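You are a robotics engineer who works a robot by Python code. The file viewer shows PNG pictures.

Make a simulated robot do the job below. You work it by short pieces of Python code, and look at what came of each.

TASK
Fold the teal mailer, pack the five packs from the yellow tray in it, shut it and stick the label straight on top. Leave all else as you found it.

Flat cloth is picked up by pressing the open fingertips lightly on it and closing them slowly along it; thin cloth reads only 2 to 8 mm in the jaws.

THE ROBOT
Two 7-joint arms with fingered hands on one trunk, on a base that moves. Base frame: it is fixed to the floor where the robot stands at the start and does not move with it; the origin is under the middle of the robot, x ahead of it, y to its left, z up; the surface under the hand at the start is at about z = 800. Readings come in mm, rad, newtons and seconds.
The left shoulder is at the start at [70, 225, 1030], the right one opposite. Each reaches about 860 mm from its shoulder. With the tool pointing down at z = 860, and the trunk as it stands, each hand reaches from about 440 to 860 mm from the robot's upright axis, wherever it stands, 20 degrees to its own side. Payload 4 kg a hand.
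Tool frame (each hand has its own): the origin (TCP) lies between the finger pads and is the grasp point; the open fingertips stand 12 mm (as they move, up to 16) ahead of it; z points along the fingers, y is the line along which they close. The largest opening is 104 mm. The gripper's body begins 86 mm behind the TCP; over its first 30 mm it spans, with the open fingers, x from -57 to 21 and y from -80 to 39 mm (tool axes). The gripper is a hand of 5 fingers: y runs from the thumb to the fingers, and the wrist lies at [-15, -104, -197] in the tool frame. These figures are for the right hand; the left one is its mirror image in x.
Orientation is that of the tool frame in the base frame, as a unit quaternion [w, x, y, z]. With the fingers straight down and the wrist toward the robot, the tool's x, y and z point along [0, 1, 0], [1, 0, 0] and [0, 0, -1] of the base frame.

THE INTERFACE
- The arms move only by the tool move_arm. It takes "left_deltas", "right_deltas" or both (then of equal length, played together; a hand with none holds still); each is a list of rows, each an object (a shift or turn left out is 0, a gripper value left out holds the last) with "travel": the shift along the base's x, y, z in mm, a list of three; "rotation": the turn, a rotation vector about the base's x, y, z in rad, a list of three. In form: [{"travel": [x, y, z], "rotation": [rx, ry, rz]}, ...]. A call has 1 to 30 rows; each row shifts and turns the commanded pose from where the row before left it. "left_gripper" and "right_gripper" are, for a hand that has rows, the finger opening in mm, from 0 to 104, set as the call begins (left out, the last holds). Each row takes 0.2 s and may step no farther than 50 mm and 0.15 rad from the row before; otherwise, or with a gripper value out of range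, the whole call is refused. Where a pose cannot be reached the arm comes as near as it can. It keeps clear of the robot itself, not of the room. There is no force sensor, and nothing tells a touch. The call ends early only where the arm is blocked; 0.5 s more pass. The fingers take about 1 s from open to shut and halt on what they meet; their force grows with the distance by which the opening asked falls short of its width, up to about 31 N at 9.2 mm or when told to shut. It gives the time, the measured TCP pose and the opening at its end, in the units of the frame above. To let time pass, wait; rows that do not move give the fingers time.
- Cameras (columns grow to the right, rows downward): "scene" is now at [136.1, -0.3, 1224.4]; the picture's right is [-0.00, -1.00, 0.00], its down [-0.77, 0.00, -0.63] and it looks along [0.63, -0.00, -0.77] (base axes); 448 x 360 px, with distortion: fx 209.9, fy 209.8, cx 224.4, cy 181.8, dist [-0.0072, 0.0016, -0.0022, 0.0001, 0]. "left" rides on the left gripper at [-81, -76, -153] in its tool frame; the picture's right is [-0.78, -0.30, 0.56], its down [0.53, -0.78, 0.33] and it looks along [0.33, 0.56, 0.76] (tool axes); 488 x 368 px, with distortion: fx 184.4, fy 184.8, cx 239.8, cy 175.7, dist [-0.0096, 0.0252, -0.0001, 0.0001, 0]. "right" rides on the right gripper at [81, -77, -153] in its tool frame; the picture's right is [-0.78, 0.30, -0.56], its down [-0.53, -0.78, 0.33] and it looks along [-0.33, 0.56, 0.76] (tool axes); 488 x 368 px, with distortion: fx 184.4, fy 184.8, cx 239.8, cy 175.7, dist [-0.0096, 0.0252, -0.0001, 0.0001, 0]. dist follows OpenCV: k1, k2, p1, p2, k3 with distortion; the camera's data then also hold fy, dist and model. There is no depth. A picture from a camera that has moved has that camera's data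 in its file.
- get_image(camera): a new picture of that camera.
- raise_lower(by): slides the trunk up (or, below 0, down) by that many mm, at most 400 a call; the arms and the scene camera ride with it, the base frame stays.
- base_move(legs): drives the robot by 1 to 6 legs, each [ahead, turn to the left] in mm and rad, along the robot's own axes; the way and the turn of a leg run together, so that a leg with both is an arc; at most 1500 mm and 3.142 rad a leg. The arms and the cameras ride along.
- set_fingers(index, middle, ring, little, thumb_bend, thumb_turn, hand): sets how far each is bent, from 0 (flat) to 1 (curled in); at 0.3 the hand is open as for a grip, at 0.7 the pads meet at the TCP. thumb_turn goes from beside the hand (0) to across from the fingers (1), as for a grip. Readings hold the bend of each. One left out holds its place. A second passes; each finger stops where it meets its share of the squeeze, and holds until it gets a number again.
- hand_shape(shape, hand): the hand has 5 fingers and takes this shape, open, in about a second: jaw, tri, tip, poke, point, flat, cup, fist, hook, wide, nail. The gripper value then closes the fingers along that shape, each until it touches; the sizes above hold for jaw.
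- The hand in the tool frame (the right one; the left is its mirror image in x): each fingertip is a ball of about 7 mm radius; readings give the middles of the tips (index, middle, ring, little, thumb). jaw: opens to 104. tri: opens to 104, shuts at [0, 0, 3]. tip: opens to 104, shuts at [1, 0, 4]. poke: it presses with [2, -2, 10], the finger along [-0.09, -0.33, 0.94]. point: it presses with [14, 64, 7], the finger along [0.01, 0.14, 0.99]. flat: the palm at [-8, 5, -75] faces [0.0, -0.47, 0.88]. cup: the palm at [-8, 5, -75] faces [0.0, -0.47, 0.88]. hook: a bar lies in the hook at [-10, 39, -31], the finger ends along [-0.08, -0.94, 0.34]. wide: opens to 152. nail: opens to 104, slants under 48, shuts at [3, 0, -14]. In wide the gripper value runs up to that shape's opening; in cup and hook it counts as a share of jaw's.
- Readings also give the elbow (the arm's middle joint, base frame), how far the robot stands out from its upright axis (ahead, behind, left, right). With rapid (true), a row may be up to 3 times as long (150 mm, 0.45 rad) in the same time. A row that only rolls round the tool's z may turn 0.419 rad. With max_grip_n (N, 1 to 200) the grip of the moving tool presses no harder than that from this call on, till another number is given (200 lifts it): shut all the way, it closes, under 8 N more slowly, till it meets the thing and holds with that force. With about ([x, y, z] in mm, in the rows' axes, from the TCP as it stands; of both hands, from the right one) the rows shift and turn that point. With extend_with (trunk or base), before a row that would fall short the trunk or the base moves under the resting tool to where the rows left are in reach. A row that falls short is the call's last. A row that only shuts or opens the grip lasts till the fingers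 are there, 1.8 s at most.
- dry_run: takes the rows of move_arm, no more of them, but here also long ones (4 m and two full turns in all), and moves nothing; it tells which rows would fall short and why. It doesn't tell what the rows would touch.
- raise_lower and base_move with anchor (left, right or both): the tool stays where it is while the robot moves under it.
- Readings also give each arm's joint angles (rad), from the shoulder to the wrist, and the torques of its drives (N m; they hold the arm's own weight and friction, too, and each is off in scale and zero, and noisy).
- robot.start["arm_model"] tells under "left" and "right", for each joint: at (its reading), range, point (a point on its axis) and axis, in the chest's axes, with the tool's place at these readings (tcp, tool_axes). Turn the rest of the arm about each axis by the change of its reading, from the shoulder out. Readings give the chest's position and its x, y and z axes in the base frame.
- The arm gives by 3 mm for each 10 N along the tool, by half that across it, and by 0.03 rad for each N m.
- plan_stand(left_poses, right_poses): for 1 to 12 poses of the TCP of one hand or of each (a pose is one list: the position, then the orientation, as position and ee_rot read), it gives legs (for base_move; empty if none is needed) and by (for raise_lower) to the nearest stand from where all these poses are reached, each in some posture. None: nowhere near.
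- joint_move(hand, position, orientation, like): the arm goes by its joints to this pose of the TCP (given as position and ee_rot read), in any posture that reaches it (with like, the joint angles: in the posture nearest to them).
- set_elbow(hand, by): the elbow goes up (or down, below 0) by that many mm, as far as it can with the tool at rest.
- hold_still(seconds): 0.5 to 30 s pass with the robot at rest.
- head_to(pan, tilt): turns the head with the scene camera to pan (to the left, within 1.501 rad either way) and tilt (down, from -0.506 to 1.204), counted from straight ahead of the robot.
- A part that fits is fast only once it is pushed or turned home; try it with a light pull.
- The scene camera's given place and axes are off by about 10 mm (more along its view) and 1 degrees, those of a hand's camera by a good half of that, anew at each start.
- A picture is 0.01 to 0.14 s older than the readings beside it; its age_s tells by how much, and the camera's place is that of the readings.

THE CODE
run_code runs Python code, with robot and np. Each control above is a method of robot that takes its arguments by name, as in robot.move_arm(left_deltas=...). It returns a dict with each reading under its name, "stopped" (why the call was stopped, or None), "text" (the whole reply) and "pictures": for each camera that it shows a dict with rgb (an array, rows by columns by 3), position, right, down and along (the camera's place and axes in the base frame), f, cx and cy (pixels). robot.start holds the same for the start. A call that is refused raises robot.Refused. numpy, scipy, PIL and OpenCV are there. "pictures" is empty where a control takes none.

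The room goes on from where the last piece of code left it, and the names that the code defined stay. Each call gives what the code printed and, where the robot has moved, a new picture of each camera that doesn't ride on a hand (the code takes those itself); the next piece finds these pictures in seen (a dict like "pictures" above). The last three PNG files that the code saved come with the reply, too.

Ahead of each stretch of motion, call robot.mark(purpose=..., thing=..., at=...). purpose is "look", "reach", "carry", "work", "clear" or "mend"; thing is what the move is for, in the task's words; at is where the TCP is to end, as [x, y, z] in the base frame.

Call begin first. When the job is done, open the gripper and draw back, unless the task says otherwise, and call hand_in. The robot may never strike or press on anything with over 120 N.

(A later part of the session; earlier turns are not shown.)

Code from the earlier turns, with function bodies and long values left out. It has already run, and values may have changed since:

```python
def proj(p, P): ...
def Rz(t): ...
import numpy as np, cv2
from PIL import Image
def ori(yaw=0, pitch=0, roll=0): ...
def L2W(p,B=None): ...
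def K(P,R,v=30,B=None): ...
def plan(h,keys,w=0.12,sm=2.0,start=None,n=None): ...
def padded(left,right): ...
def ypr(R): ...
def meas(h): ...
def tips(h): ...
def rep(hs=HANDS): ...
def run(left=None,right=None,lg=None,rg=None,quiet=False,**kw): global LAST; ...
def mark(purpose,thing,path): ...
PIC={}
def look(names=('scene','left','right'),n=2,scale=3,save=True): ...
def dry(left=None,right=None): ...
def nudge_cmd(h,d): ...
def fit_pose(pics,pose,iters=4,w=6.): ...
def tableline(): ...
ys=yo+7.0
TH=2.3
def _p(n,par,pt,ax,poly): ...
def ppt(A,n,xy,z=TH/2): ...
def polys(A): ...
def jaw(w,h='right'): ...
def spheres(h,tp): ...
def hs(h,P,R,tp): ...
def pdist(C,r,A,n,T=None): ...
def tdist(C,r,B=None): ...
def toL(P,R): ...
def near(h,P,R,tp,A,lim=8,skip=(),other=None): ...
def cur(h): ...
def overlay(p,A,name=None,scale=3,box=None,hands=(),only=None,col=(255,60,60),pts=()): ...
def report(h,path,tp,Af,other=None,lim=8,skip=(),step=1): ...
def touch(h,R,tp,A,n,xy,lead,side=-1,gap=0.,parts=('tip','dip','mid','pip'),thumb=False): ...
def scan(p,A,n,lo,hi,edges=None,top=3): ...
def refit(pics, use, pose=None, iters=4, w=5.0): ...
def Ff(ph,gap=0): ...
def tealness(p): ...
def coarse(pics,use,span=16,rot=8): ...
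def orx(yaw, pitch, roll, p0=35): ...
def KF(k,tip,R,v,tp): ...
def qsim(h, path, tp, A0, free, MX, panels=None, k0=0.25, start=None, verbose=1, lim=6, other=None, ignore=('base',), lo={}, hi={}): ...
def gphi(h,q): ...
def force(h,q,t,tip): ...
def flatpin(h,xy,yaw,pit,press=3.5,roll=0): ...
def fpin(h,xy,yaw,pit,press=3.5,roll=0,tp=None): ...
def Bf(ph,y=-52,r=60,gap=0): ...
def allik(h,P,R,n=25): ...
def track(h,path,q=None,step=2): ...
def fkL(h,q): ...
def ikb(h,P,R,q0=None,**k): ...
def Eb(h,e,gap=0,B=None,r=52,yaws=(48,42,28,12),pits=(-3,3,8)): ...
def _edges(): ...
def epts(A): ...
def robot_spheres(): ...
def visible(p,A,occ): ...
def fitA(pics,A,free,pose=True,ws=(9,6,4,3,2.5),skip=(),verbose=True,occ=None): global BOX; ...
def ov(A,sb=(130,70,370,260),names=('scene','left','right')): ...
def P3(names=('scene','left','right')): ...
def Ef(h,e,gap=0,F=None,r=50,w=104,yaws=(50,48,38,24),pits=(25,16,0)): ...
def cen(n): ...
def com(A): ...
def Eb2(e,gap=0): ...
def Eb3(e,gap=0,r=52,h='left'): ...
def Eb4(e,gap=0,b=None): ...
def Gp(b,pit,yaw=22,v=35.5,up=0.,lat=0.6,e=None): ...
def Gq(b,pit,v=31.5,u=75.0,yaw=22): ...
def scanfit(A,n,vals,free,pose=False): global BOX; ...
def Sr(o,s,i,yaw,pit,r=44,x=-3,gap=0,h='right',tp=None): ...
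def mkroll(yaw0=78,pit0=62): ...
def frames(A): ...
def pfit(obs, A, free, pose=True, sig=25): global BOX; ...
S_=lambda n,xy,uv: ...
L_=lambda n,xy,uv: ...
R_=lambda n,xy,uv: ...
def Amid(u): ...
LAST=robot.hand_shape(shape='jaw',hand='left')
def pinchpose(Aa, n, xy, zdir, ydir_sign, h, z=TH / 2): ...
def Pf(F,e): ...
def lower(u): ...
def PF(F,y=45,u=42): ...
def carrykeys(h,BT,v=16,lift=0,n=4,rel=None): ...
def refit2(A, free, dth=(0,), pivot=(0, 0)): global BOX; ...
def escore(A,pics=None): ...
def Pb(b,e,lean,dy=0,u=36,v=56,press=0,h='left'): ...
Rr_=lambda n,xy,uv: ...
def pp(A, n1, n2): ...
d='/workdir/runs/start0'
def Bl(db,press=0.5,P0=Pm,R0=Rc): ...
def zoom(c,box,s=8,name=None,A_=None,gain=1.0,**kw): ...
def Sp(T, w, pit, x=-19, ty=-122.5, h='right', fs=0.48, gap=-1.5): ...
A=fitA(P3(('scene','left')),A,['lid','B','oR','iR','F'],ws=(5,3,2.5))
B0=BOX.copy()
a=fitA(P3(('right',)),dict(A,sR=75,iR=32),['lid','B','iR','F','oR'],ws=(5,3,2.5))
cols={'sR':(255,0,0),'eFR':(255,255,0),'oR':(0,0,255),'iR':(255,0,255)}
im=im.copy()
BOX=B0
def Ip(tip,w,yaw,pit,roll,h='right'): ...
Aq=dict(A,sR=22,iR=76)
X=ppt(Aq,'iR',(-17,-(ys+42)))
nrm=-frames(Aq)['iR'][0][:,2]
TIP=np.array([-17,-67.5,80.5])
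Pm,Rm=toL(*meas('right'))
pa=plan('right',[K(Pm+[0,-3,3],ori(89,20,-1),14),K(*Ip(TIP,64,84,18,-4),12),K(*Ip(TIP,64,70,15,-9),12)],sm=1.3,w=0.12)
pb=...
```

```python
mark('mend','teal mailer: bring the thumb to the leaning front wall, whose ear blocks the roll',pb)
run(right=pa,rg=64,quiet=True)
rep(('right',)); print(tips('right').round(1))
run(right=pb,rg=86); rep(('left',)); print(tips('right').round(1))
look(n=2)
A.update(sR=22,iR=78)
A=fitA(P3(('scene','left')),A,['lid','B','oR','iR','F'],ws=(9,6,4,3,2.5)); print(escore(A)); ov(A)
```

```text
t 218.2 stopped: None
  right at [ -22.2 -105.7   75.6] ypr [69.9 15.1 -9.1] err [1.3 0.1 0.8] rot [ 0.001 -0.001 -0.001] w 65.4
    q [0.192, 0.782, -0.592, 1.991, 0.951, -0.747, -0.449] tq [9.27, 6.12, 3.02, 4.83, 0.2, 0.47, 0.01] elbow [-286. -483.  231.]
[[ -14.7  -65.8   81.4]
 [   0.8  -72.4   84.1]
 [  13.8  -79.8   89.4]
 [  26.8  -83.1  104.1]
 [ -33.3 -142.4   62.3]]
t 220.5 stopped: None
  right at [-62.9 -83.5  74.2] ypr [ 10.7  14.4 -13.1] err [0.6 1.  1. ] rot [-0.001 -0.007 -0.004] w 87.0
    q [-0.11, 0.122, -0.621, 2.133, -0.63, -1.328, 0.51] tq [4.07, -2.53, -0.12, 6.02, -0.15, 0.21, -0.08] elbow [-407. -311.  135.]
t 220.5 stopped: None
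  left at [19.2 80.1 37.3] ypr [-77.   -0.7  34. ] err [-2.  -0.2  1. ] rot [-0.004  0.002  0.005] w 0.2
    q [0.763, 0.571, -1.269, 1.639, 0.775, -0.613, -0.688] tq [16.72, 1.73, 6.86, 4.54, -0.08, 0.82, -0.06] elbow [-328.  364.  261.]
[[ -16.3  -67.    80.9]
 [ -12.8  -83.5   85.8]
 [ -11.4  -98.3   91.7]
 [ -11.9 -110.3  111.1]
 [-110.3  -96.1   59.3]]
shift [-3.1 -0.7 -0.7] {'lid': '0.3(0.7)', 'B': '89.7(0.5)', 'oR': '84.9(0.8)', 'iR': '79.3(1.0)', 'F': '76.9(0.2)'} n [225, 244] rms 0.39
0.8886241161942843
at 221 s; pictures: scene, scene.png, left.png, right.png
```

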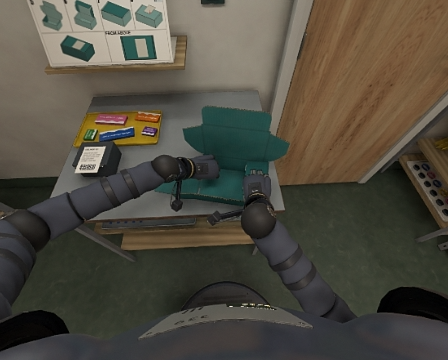

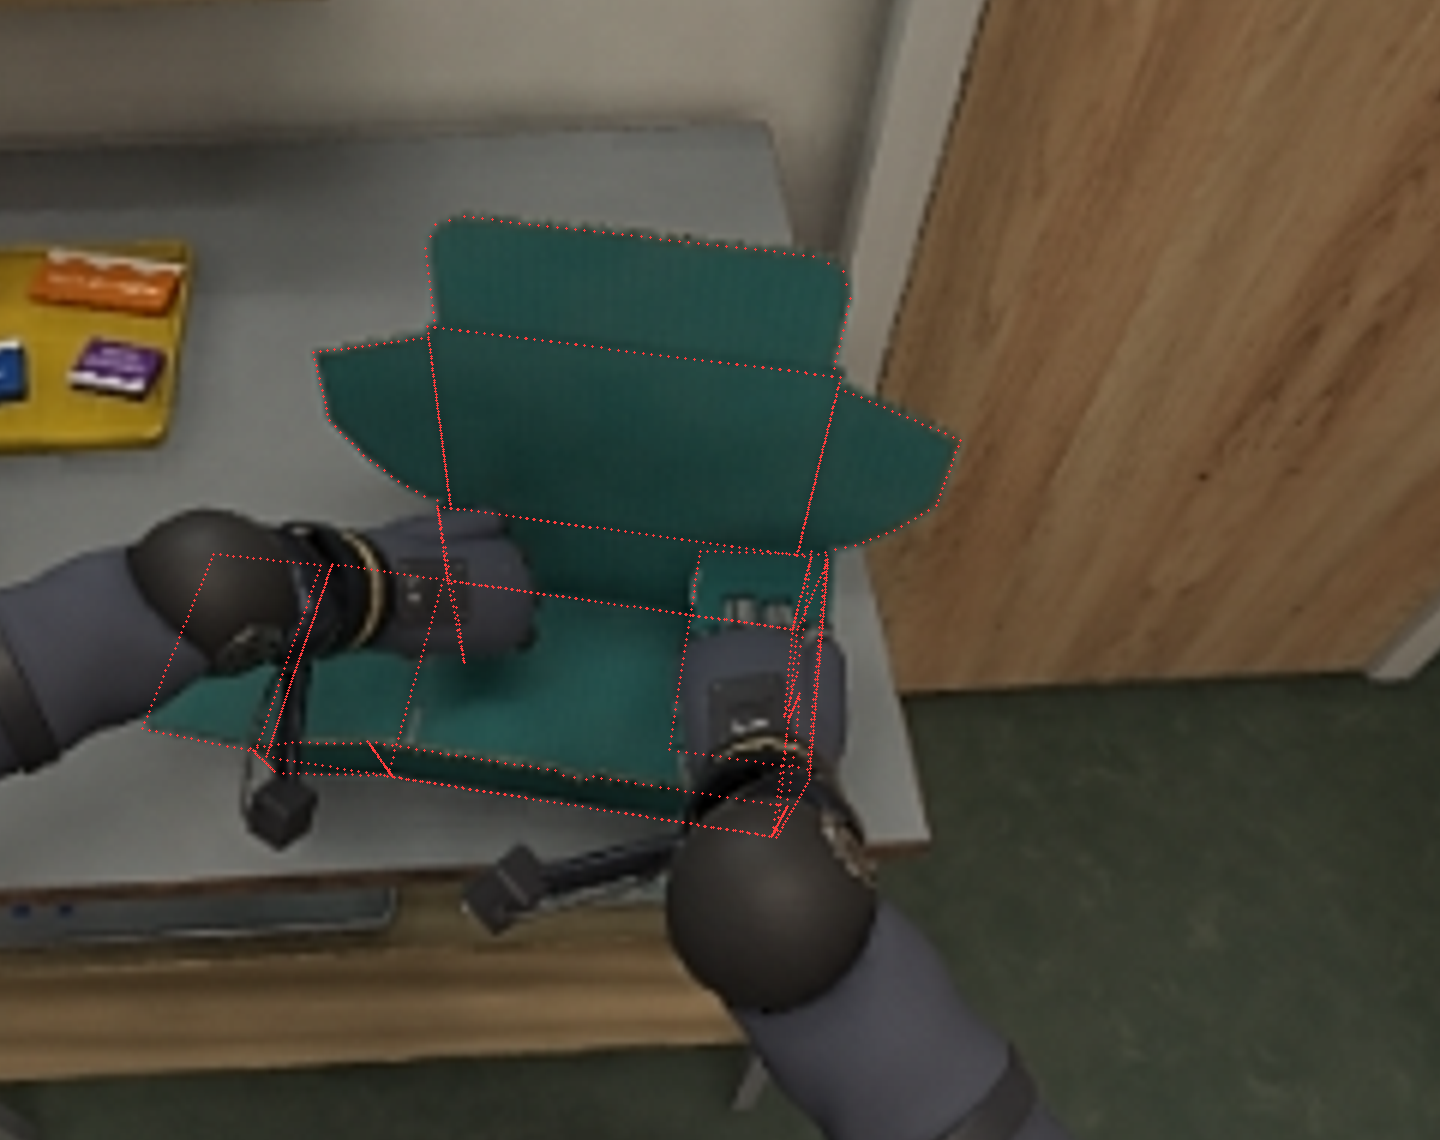

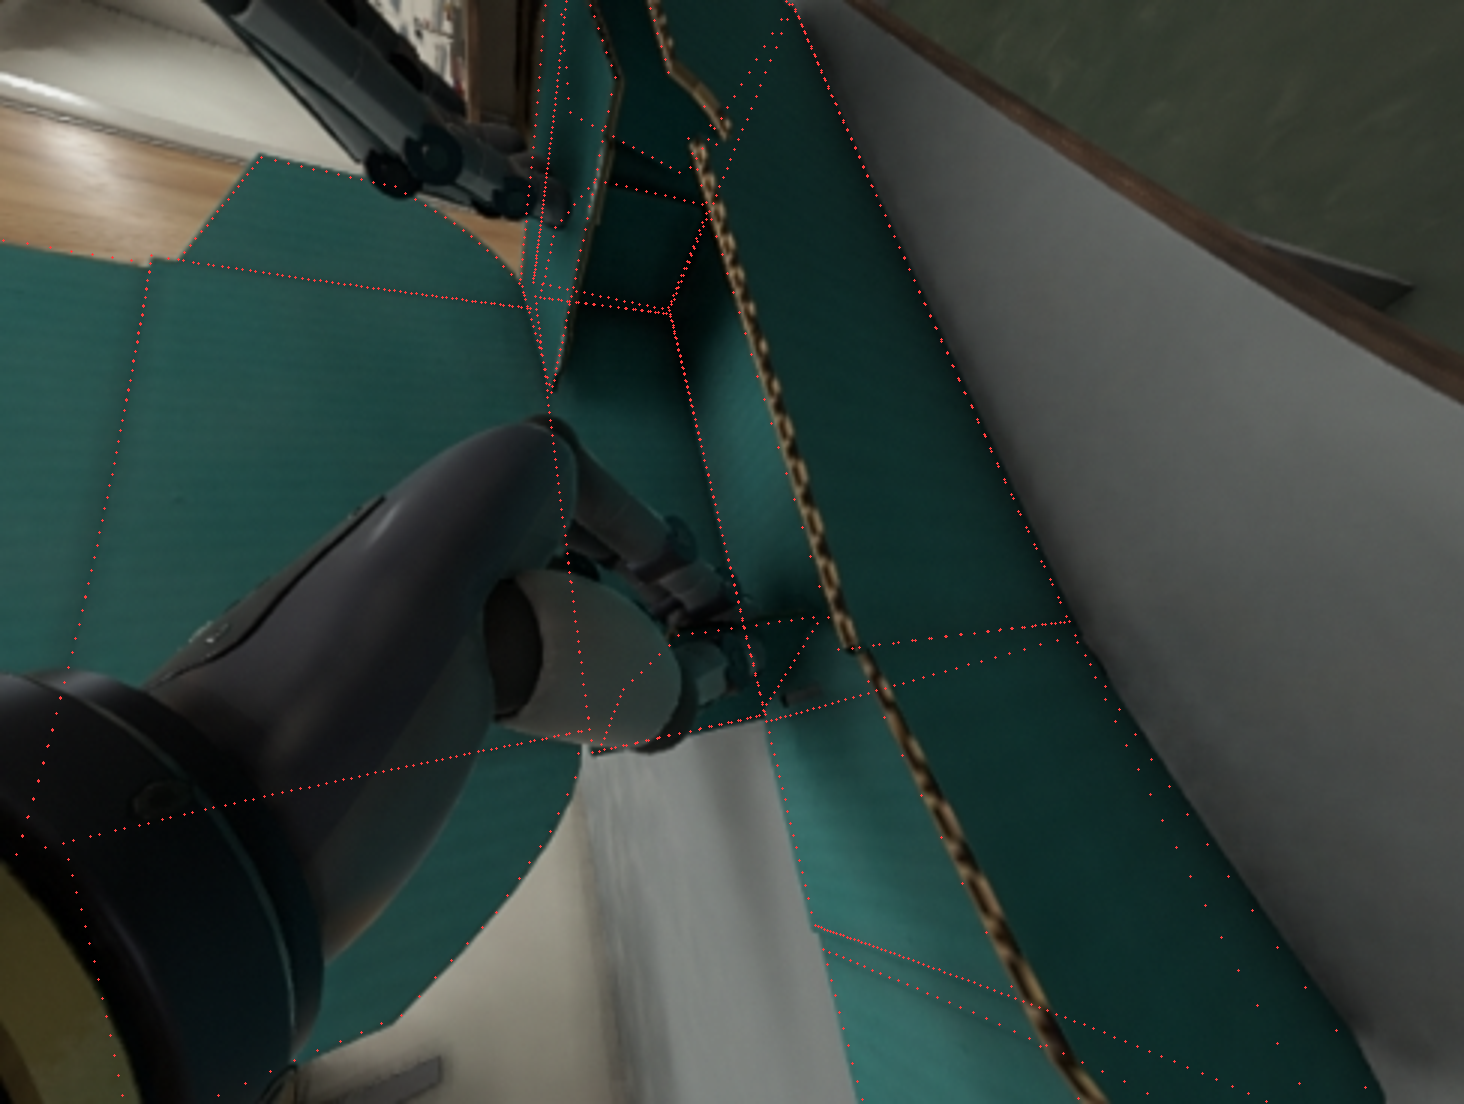

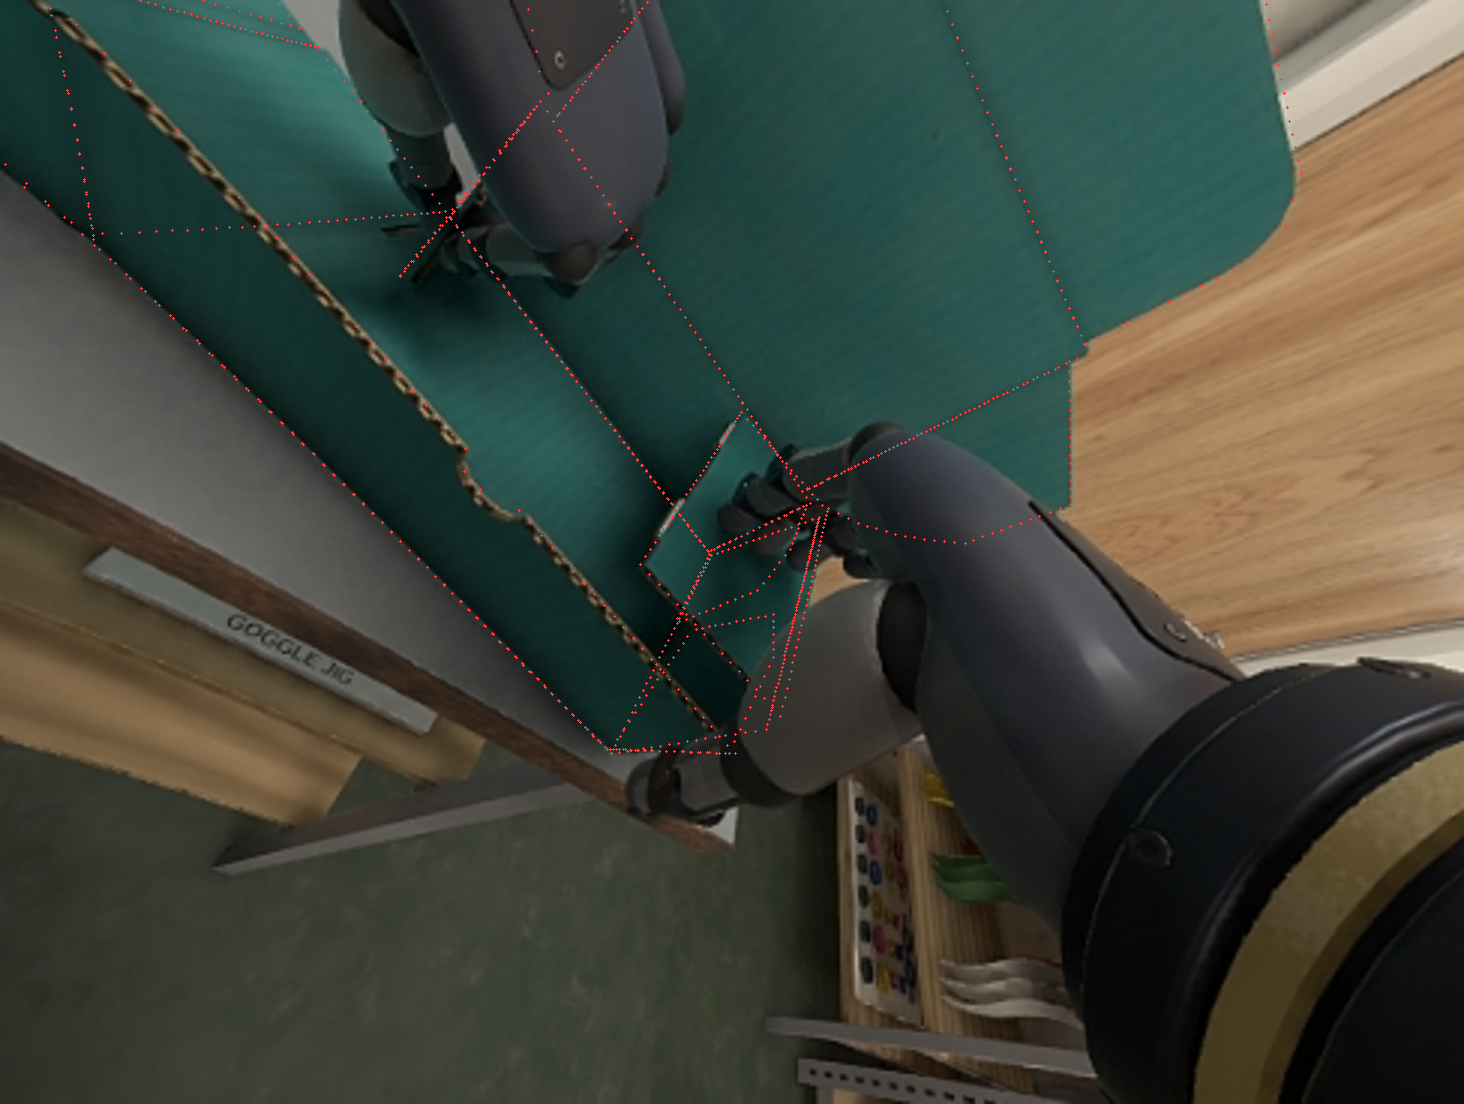

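```python
A=fitA(P3(),A,['lid','B','oR','iR','F'],ws=(4,3,2.5)); print(escore(A))
t5=tips('right'); Rp,t=frames(A)['iR']; q0=(t5[0]-t)@Rp; print(t5.round(1),'index on wall',q0.round(1),'r',-q0[1]-ys)
def onwall(o,s,i,q=q0):
    Rp,t=frames(dict(A,oR=o,sR=s,iR=i))['iR']; return Rp@q+t
def chk(P,R,w,a):
    T5=np.array(jaw(w))@R.T+P; print(w,ypr(R),P.round(),'idx',T5[0].round(),'thumb',T5[4].round(),'f',pdist(T5[:4],np.full(4,7.),a,'iR').round(1),near('right',P,R,jaw(w),a,8,other=cur('left')))
for w,(o,s,i),yaw,pit,roll in ((60,(89,25,76),10,16,-14),(58,(90,38,74),11,11,-21),(58,(90,50,73),12,5,-28),(58,(90,60,76),14,0,-36)):
    a=dict(A,oR=o,sR=s,iR=i,F=89); P,R=Ip(onwall(o,s,i),w,yaw,pit,roll); chk(P,R,w,a)
```

```text
shift [ 0.5 -0.7  0.2] {'lid': '-0.5(0.7)', 'B': '90.3(0.5)', 'oR': '85.0(0.3)', 'iR': '79.1(0.5)', 'F': '76.9(0.2)'} n [220, 245, 192] rms 0.41
0.9061238215434291
[[ -13.1  -65.7   80.9]
 [  -9.6  -82.2   85.8]
 [  -8.   -96.9   91.7]
 [  -8.4 -108.9  111.1]
 [-106.9  -95.6   59.3]] index on wall [ -13.1 -243.8   -4.4] r 50.93449692625569
60 [ 10.  16. -14.] [-48. -74.  72.] idx [-13. -60.  77.] thumb [-82. -83.  60.] f [-2.6 -1.9  3.2 19.5] ['F~tip4 1', 'iR~tip0 -3']
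58 [ 11.  11. -21.] [-47. -73.  65.] idx [-13. -59.  66.] thumb [-81. -83.  56.] f [-2.6 -3.4  0.5 15.7] ['F~tip4 0', 'iR~tip1 -3']
58 [ 12.   5. -28.] [-47. -74.  59.] idx [-13. -62.  56.] thumb [-82. -84.  54.] f [-2.6 -4.5 -1.8 12.7] ['F~tip4 1', 'iR~tip1 -5']
58 [ 14.   0. -36.] [-47. -79.  51.] idx [-13. -67.  45.] thumb [-82. -89.  49.] f [-2.6 -5.9 -4.5  8.7] ['F~tip4 1', 'iR~tip1 -6', 'HAND cam~cam 15']
at 221 s; pictures: none, as the robot has not moved
```

```python
def Iw(o,s,i,w,yaw,pit,roll,q=q0,deep=-2.5):
    a=dict(A,oR=o,sR=s,iR=i); Rp,t=frames(a)['iR']; P,R=Ip(Rp@q+t,w,yaw,pit,roll)
    d=pdist((np.array(jaw(w))@R.T+P)[:4],np.full(4,7.),a,'iR').min()
    return P-Rp[:,2]*(deep-d),R
pc=plan('right',[K(*Iw(88,25,76,58,11,16,-14),16)],sm=1.0,n=2)
print([toL(*p)[0].round(1) for p in pc])
mark('work','teal mailer: push the front wall upright',pc)
run(right=pc,rg=58); rep(('left',)); print(tips('right').round(1))
look(n=2)
A.update(F=87,oR=88,sR=25,iR=76)
A=fitA(P3(),A,['lid','B','oR','iR','F'],ws=(9,6,4,3,2.5)); print(escore(A)); ov(A)
```

```text
[array([-53.3, -79.4,  73.4]), array([-46.4, -75.2,  73.6])]
t 221.5 stopped: None
  right at [-45.3 -74.8  74.3] ypr [ 11.  16. -14.] err [1.1 0.4 0.7] rot [ 0.001  0.001 -0.001] w 44.2
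    q [-0.038, 0.157, -0.672, 2.086, -0.632, -1.344, 0.574] tq [6.18, -1.86, 0.5, 7.19, -0.33, 0.61, -0.03] elbow [-374. -321.  138.]
t 221.5 stopped: None
  left at [21.3 82.  37.1] ypr [-76.5  -0.7  34. ] err [-1.8  0.   0.8] rot [-0.004  0.002  0.005] w 0.2
    q [0.763, 0.571, -1.269, 1.639, 0.775, -0.613, -0.689] tq [17.19, 1.63, 6.69, 4.96, 0.05, 0.9, -0.05] elbow [-328.  362.  259.]
[[ -20.1  -63.8   77.3]
 [ -13.   -78.3   82.9]
 [  -8.5  -91.7   89.9]
 [  -7.8 -103.9  105. ]
 [ -63.7  -79.3   67.7]]
shift [ 7.8 -2.8  2.9] {'lid': '-0.9(0.9)', 'B': '91.4(0.6)', 'oR': '80.7(0.6)', 'iR': '83.6(0.7)', 'F': '86.0(0.4)'} n [210, 150, 92] rms 0.48
0.6620928766565685
at 223 s; pictures: scene, scene.png, left.png, right.png
```

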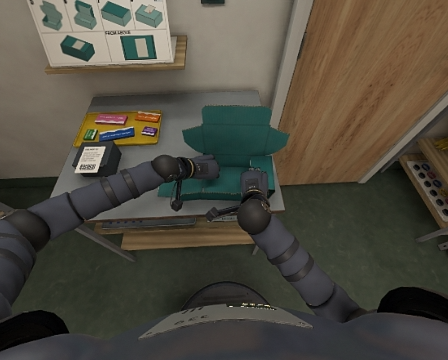

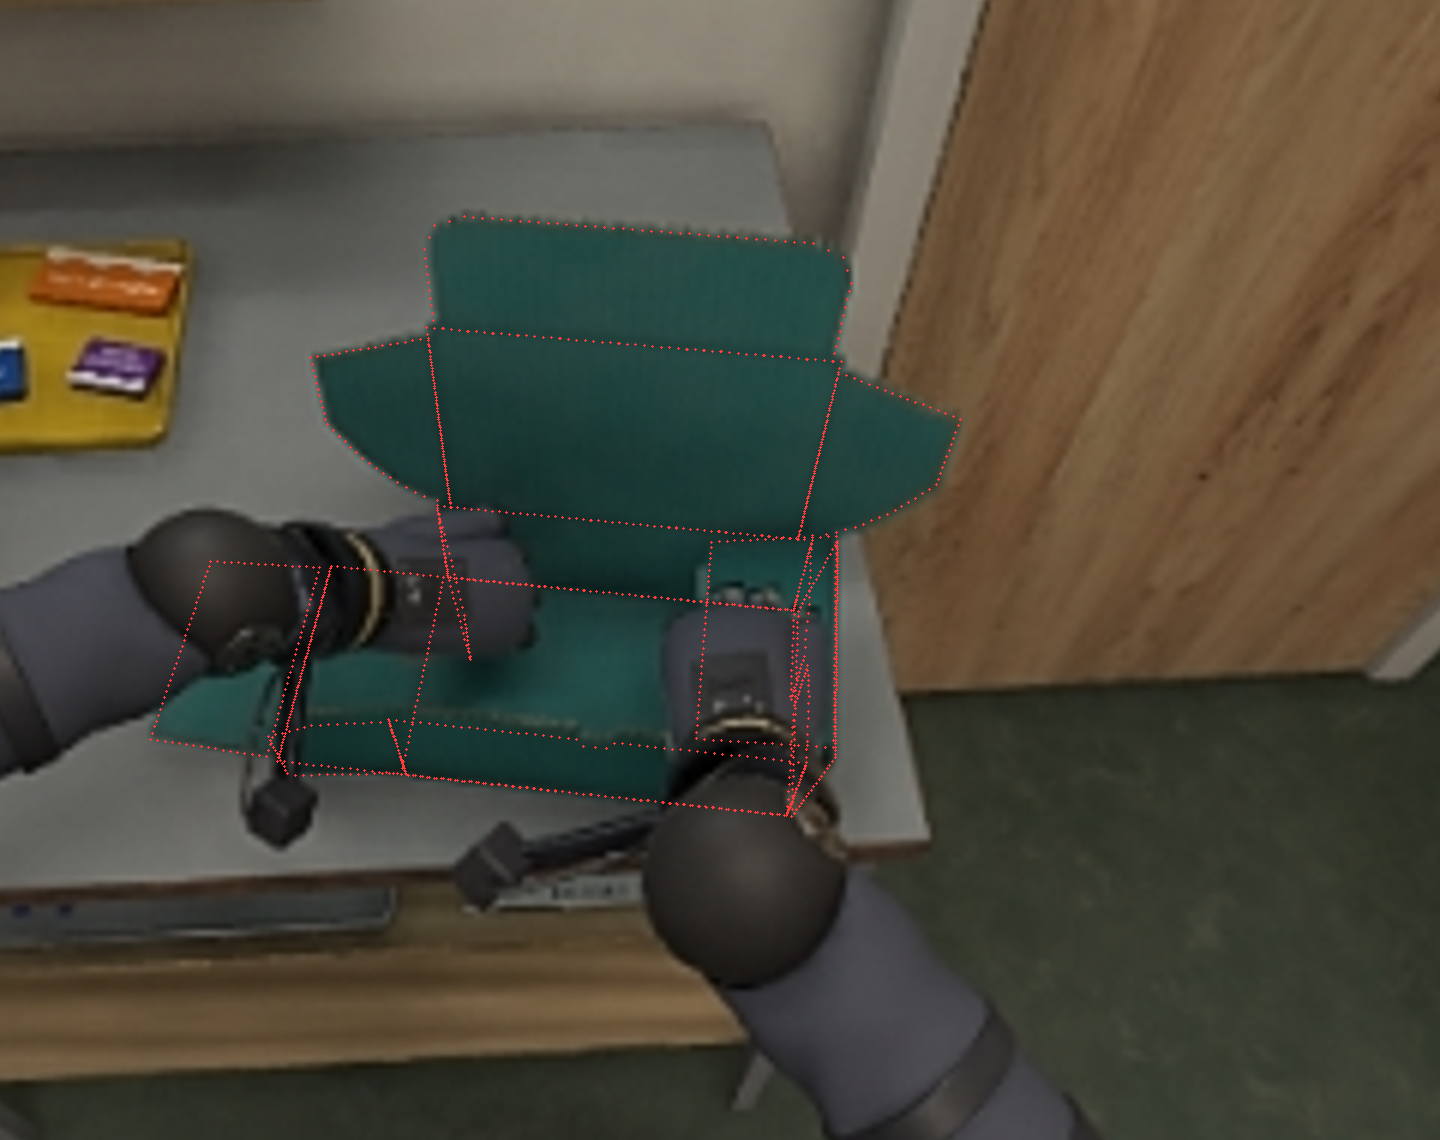

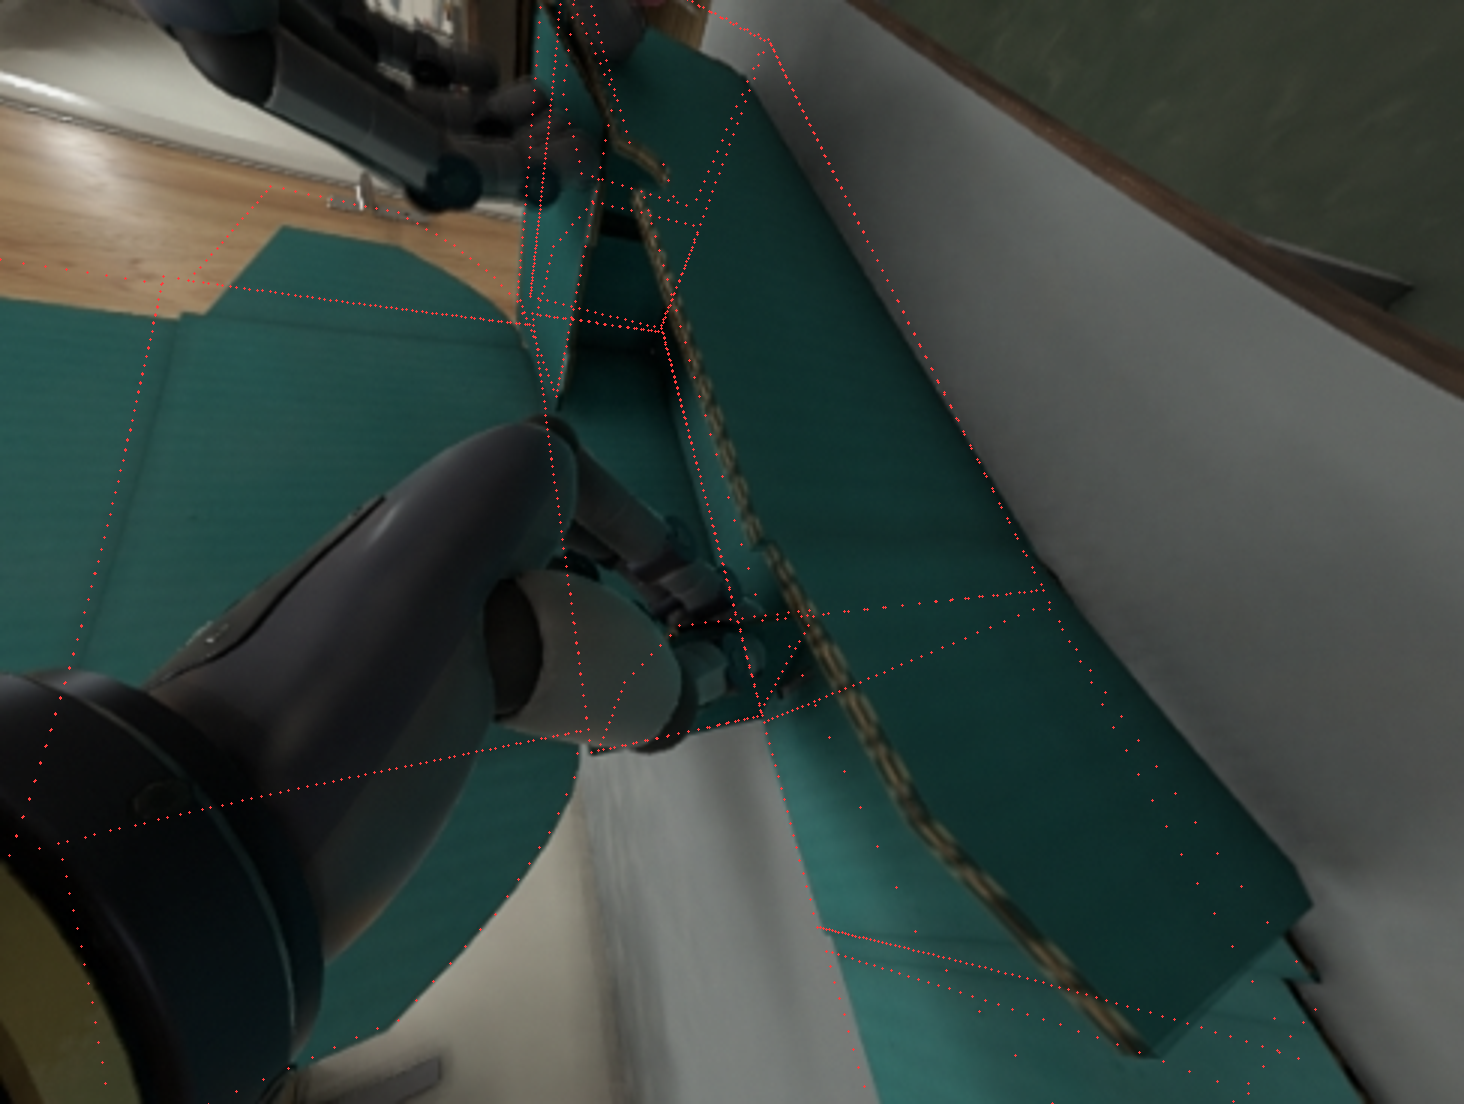

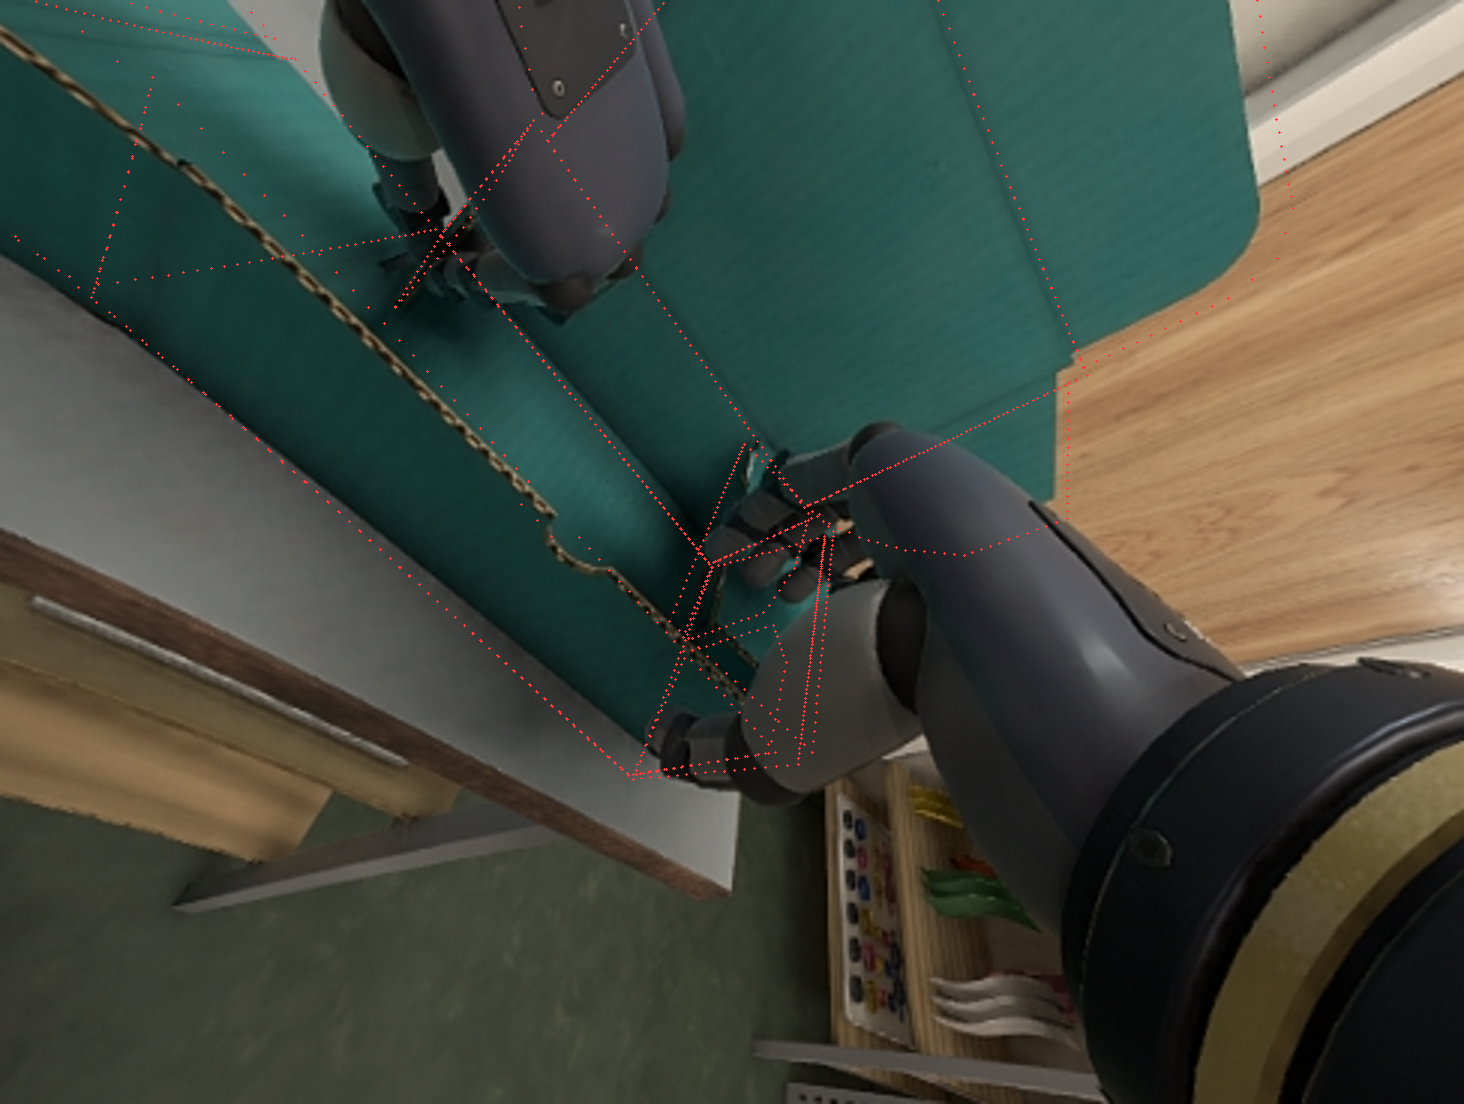

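```python
r=robot.get_image(camera='right'); print(list(r.keys())); 
if 'right_fingertips' in r: LAST={**LAST,**{k:v for k,v in r.items() if k!='pictures'}}
look(n=2)
A.update(F=89,B=90,oR=83,iR=80)
A=refit2(A,['lid','B','oR','iR','F'],dth=(0,2,4,6),pivot=(50,100)); print(escore(A)); ov(A); rep(); print(tips('right').round(1))
```

```text
['stopped', 'text', 'taken', 'pictures']
0 -15.2 0.76
2 -15.2 0.761
4 -15.1 0.763
6 -15.0 0.762
shift [0.4 1.7 0. ] {'lid': '0.1(0.7)', 'B': '90.3(0.4)', 'oR': '74.9(0.4)', 'iR': '84.9(0.5)', 'F': '81.5(0.2)'} n [252, 278, 153] rms 0.39
0.8984599320962878
t 221.5 stopped: None
  left at [18.  87.7 37.1] ypr [-83.9  -0.7  34. ] err [-1.8  0.3  0.8] rot [-0.003  0.002  0.005] w 0.2
    q [0.763, 0.571, -1.269, 1.639, 0.775, -0.613, -0.689] tq [17.19, 1.63, 6.69, 4.96, 0.05, 0.9, -0.05] elbow [-292.  411.  259.]
  right at [-68.4 -59.1  74.3] ypr [  3.5  16.  -14. ] err [1.1 0.3 0.7] rot [ 0.001  0.001 -0.001] w 44.2
    q [-0.038, 0.157, -0.672, 2.086, -0.632, -1.344, 0.574] tq [6.18, -1.86, 0.5, 7.19, -0.33, 0.61, -0.03] elbow [-426. -261.  138.]
[[-42.  -51.5  77.3]
 [-36.8 -66.7  82.9]
 [-34.  -80.6  89.9]
 [-35.  -92.8 105. ]
 [-87.2 -61.2  67.7]]
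at 223 s; pictures: scene.png, left.png, right.png
```

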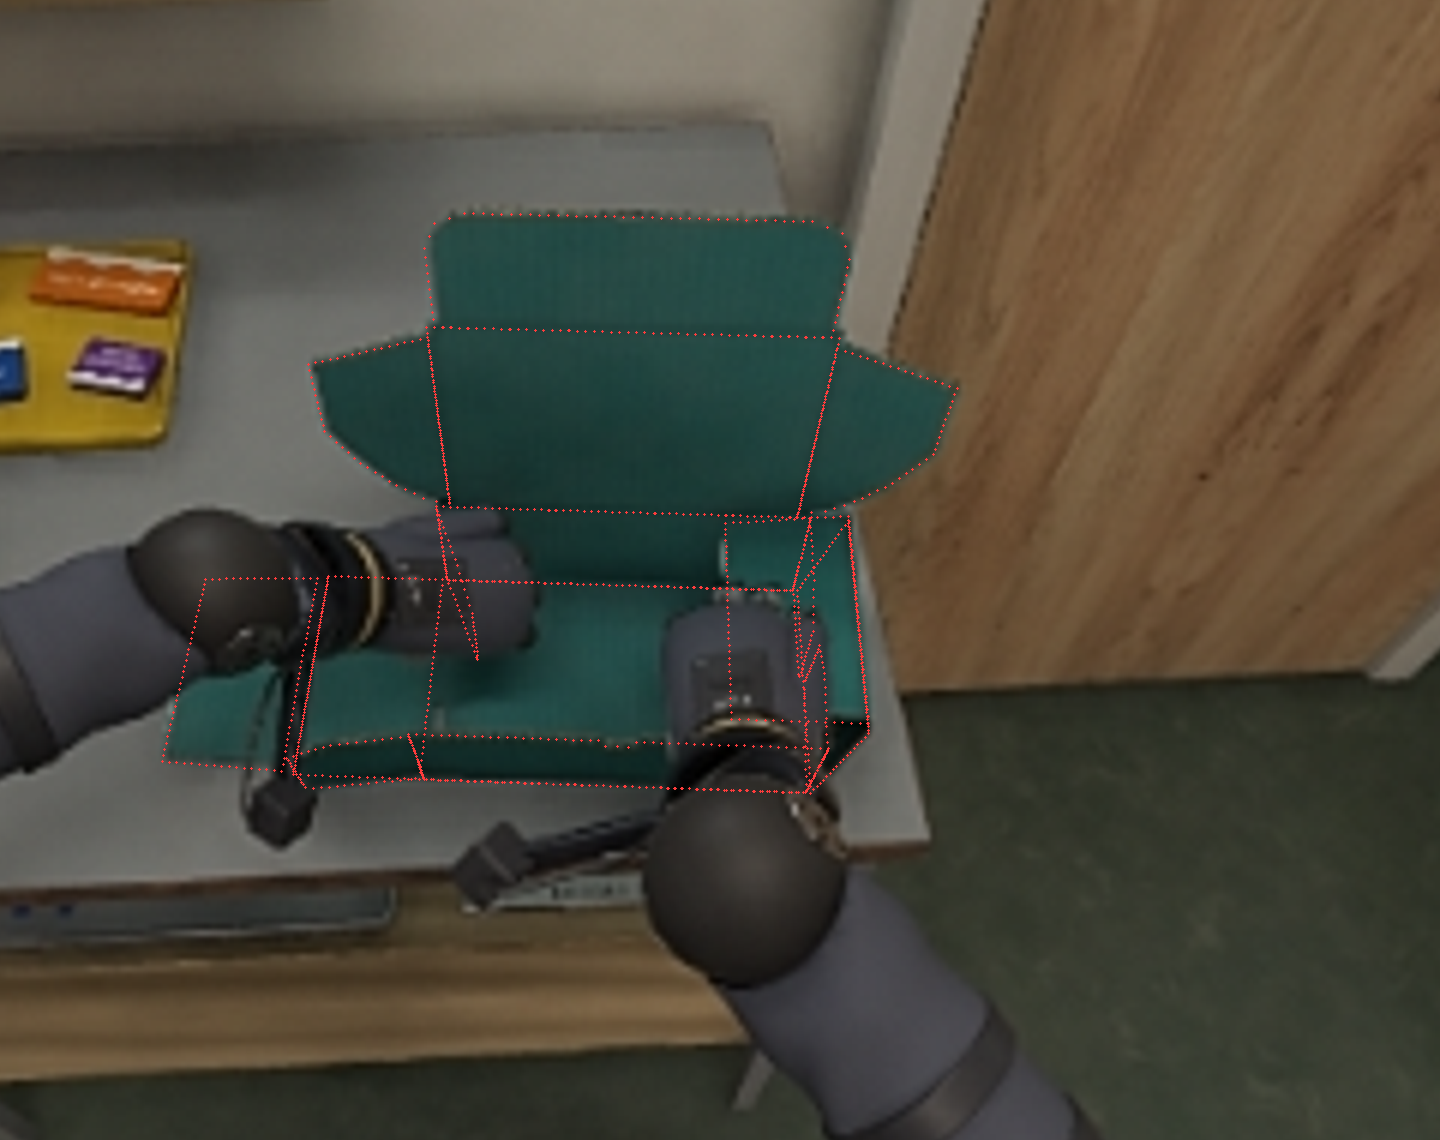

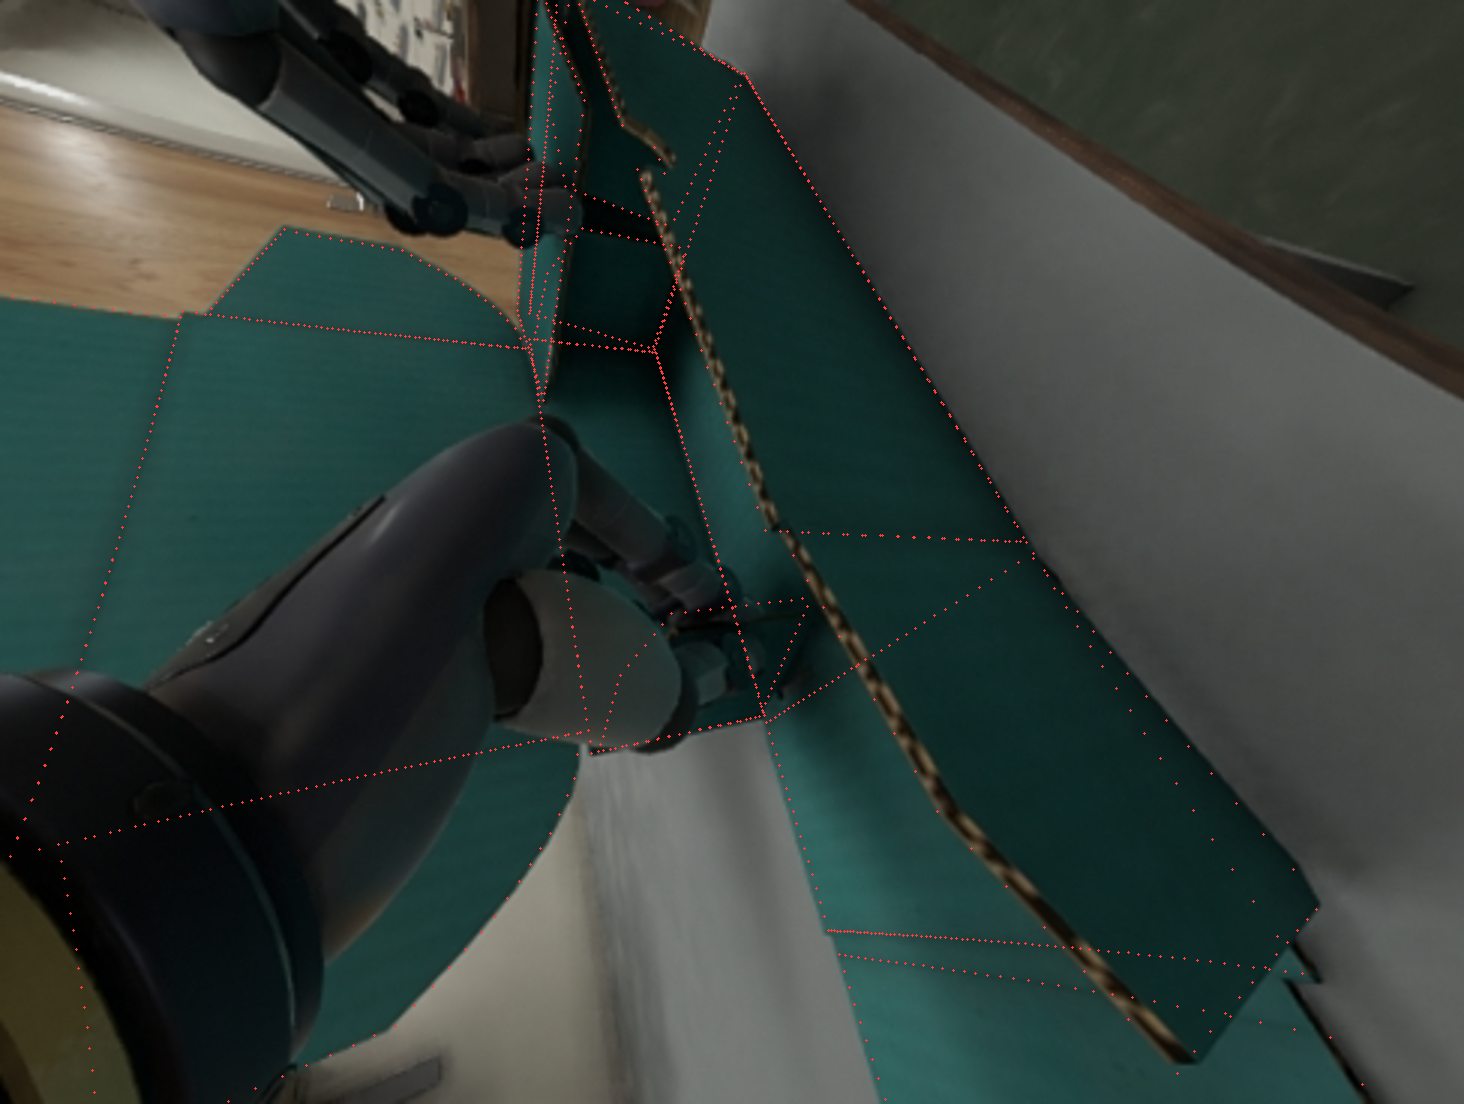

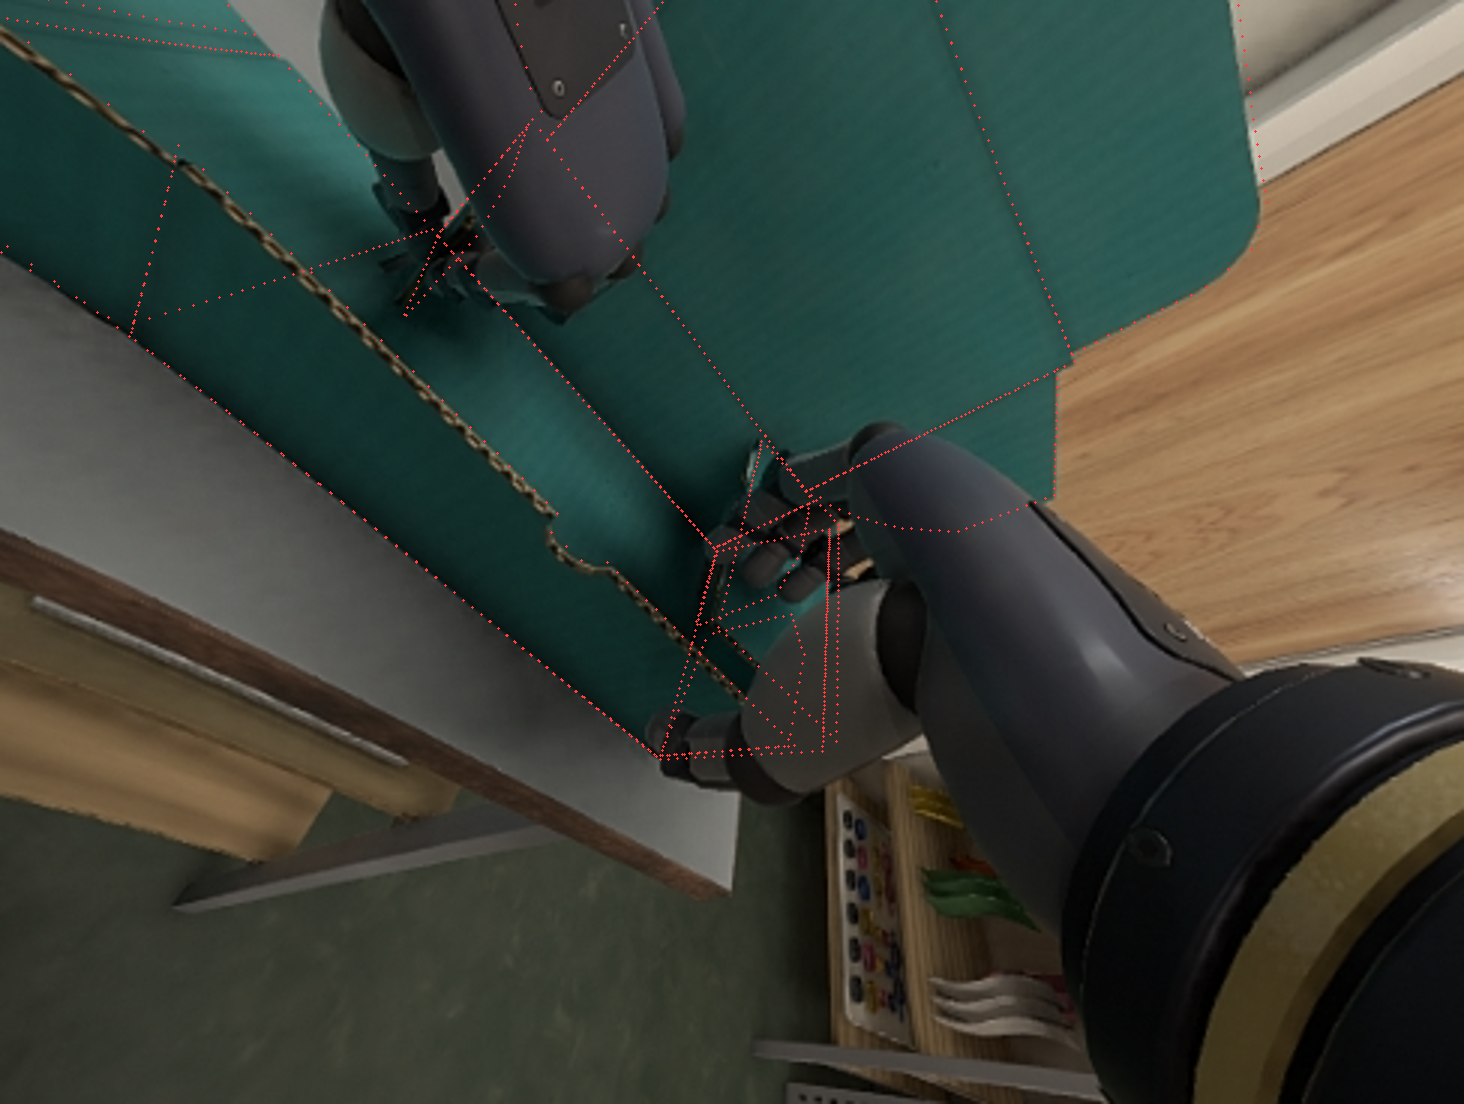

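```python
print(open(f'{d}/now.json').read()[:1500]); print(r['text'][:1200]); print(LAST['text'][:2500])
zoom('right',(190,130,310,280),9,'r0',gain=1.8); None
```

```text
{"scene": "pics/599_scene"}
taken
time: 221.5
left_position: [498.5, -49.7, 837.6]
left_ee_rot: [0.017, 0.953, -0.073, 0.292]
left_gripper_width: 0.2
left_shape: jaw
left_bend: [0.7, 0.72, 0.72, 0.72, 0.68, 1.0]
left_fingertips: [[-6.5, 2.2, 3.4], [10.2, 1.3, 1.4], [27.6, 0.0, -0.8], [43.5, 2.9, -12.4], [-0.4, -10.4, 2.8]]
left_joint angles: [0.763, 0.571, -1.269, 1.639, 0.775, -0.613, -0.689]
left_joint torques: [17.19, 1.63, 6.69, 4.96, 0.05, 0.9, -0.05]
left_elbow: [283.4, 342.5, 1059.6]
right_position: [377.0, -169.1, 874.8]
right_ee_rot: [0.183, 0.751, 0.635, -0.006]
right_gripper_width: 44.2
right_shape: jaw
right_bend: [0.55, 0.52, 0.5, 0.5, 0.58, 1.0]
right_fingertips: [[5.1, 27.0, 3.2], [-11.3, 31.5, 2.7], [-26.6, 34.3, 0.0], [-42.0, 35.9, -11.8], [0.7, -20.0, 1.2]]
right_joint angles: [-0.038, 0.157, -0.672, 2.086, -0.632, -1.344, 0.574]
right_joint torques: [6.18, -1.86, 0.5, 7.19, -0.33, 0.61, -0.03]
right_elbow: [-21.1, -270.8, 938.1]
right joints allow a turn about the tool's z of: [0.524, -4.887]
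trunk travel left (down, up): [-760.0, 180.0]
robot x, y, heading: [-49.2, 5.7, -0.161]
stands out: [589.0, 270.0, 462.0, 336.0]
chest position: [-50.3, 4.6, 1264.3]
chest axes: [[0.9865, -0.1639, 0.0003], [0.1639, 0.9865, -0.0001], [-0.0003, 0.0002, 1.0]]
head pan, tilt: [-0.051, 0.998]
at 223 s; pictures: r0.png
```

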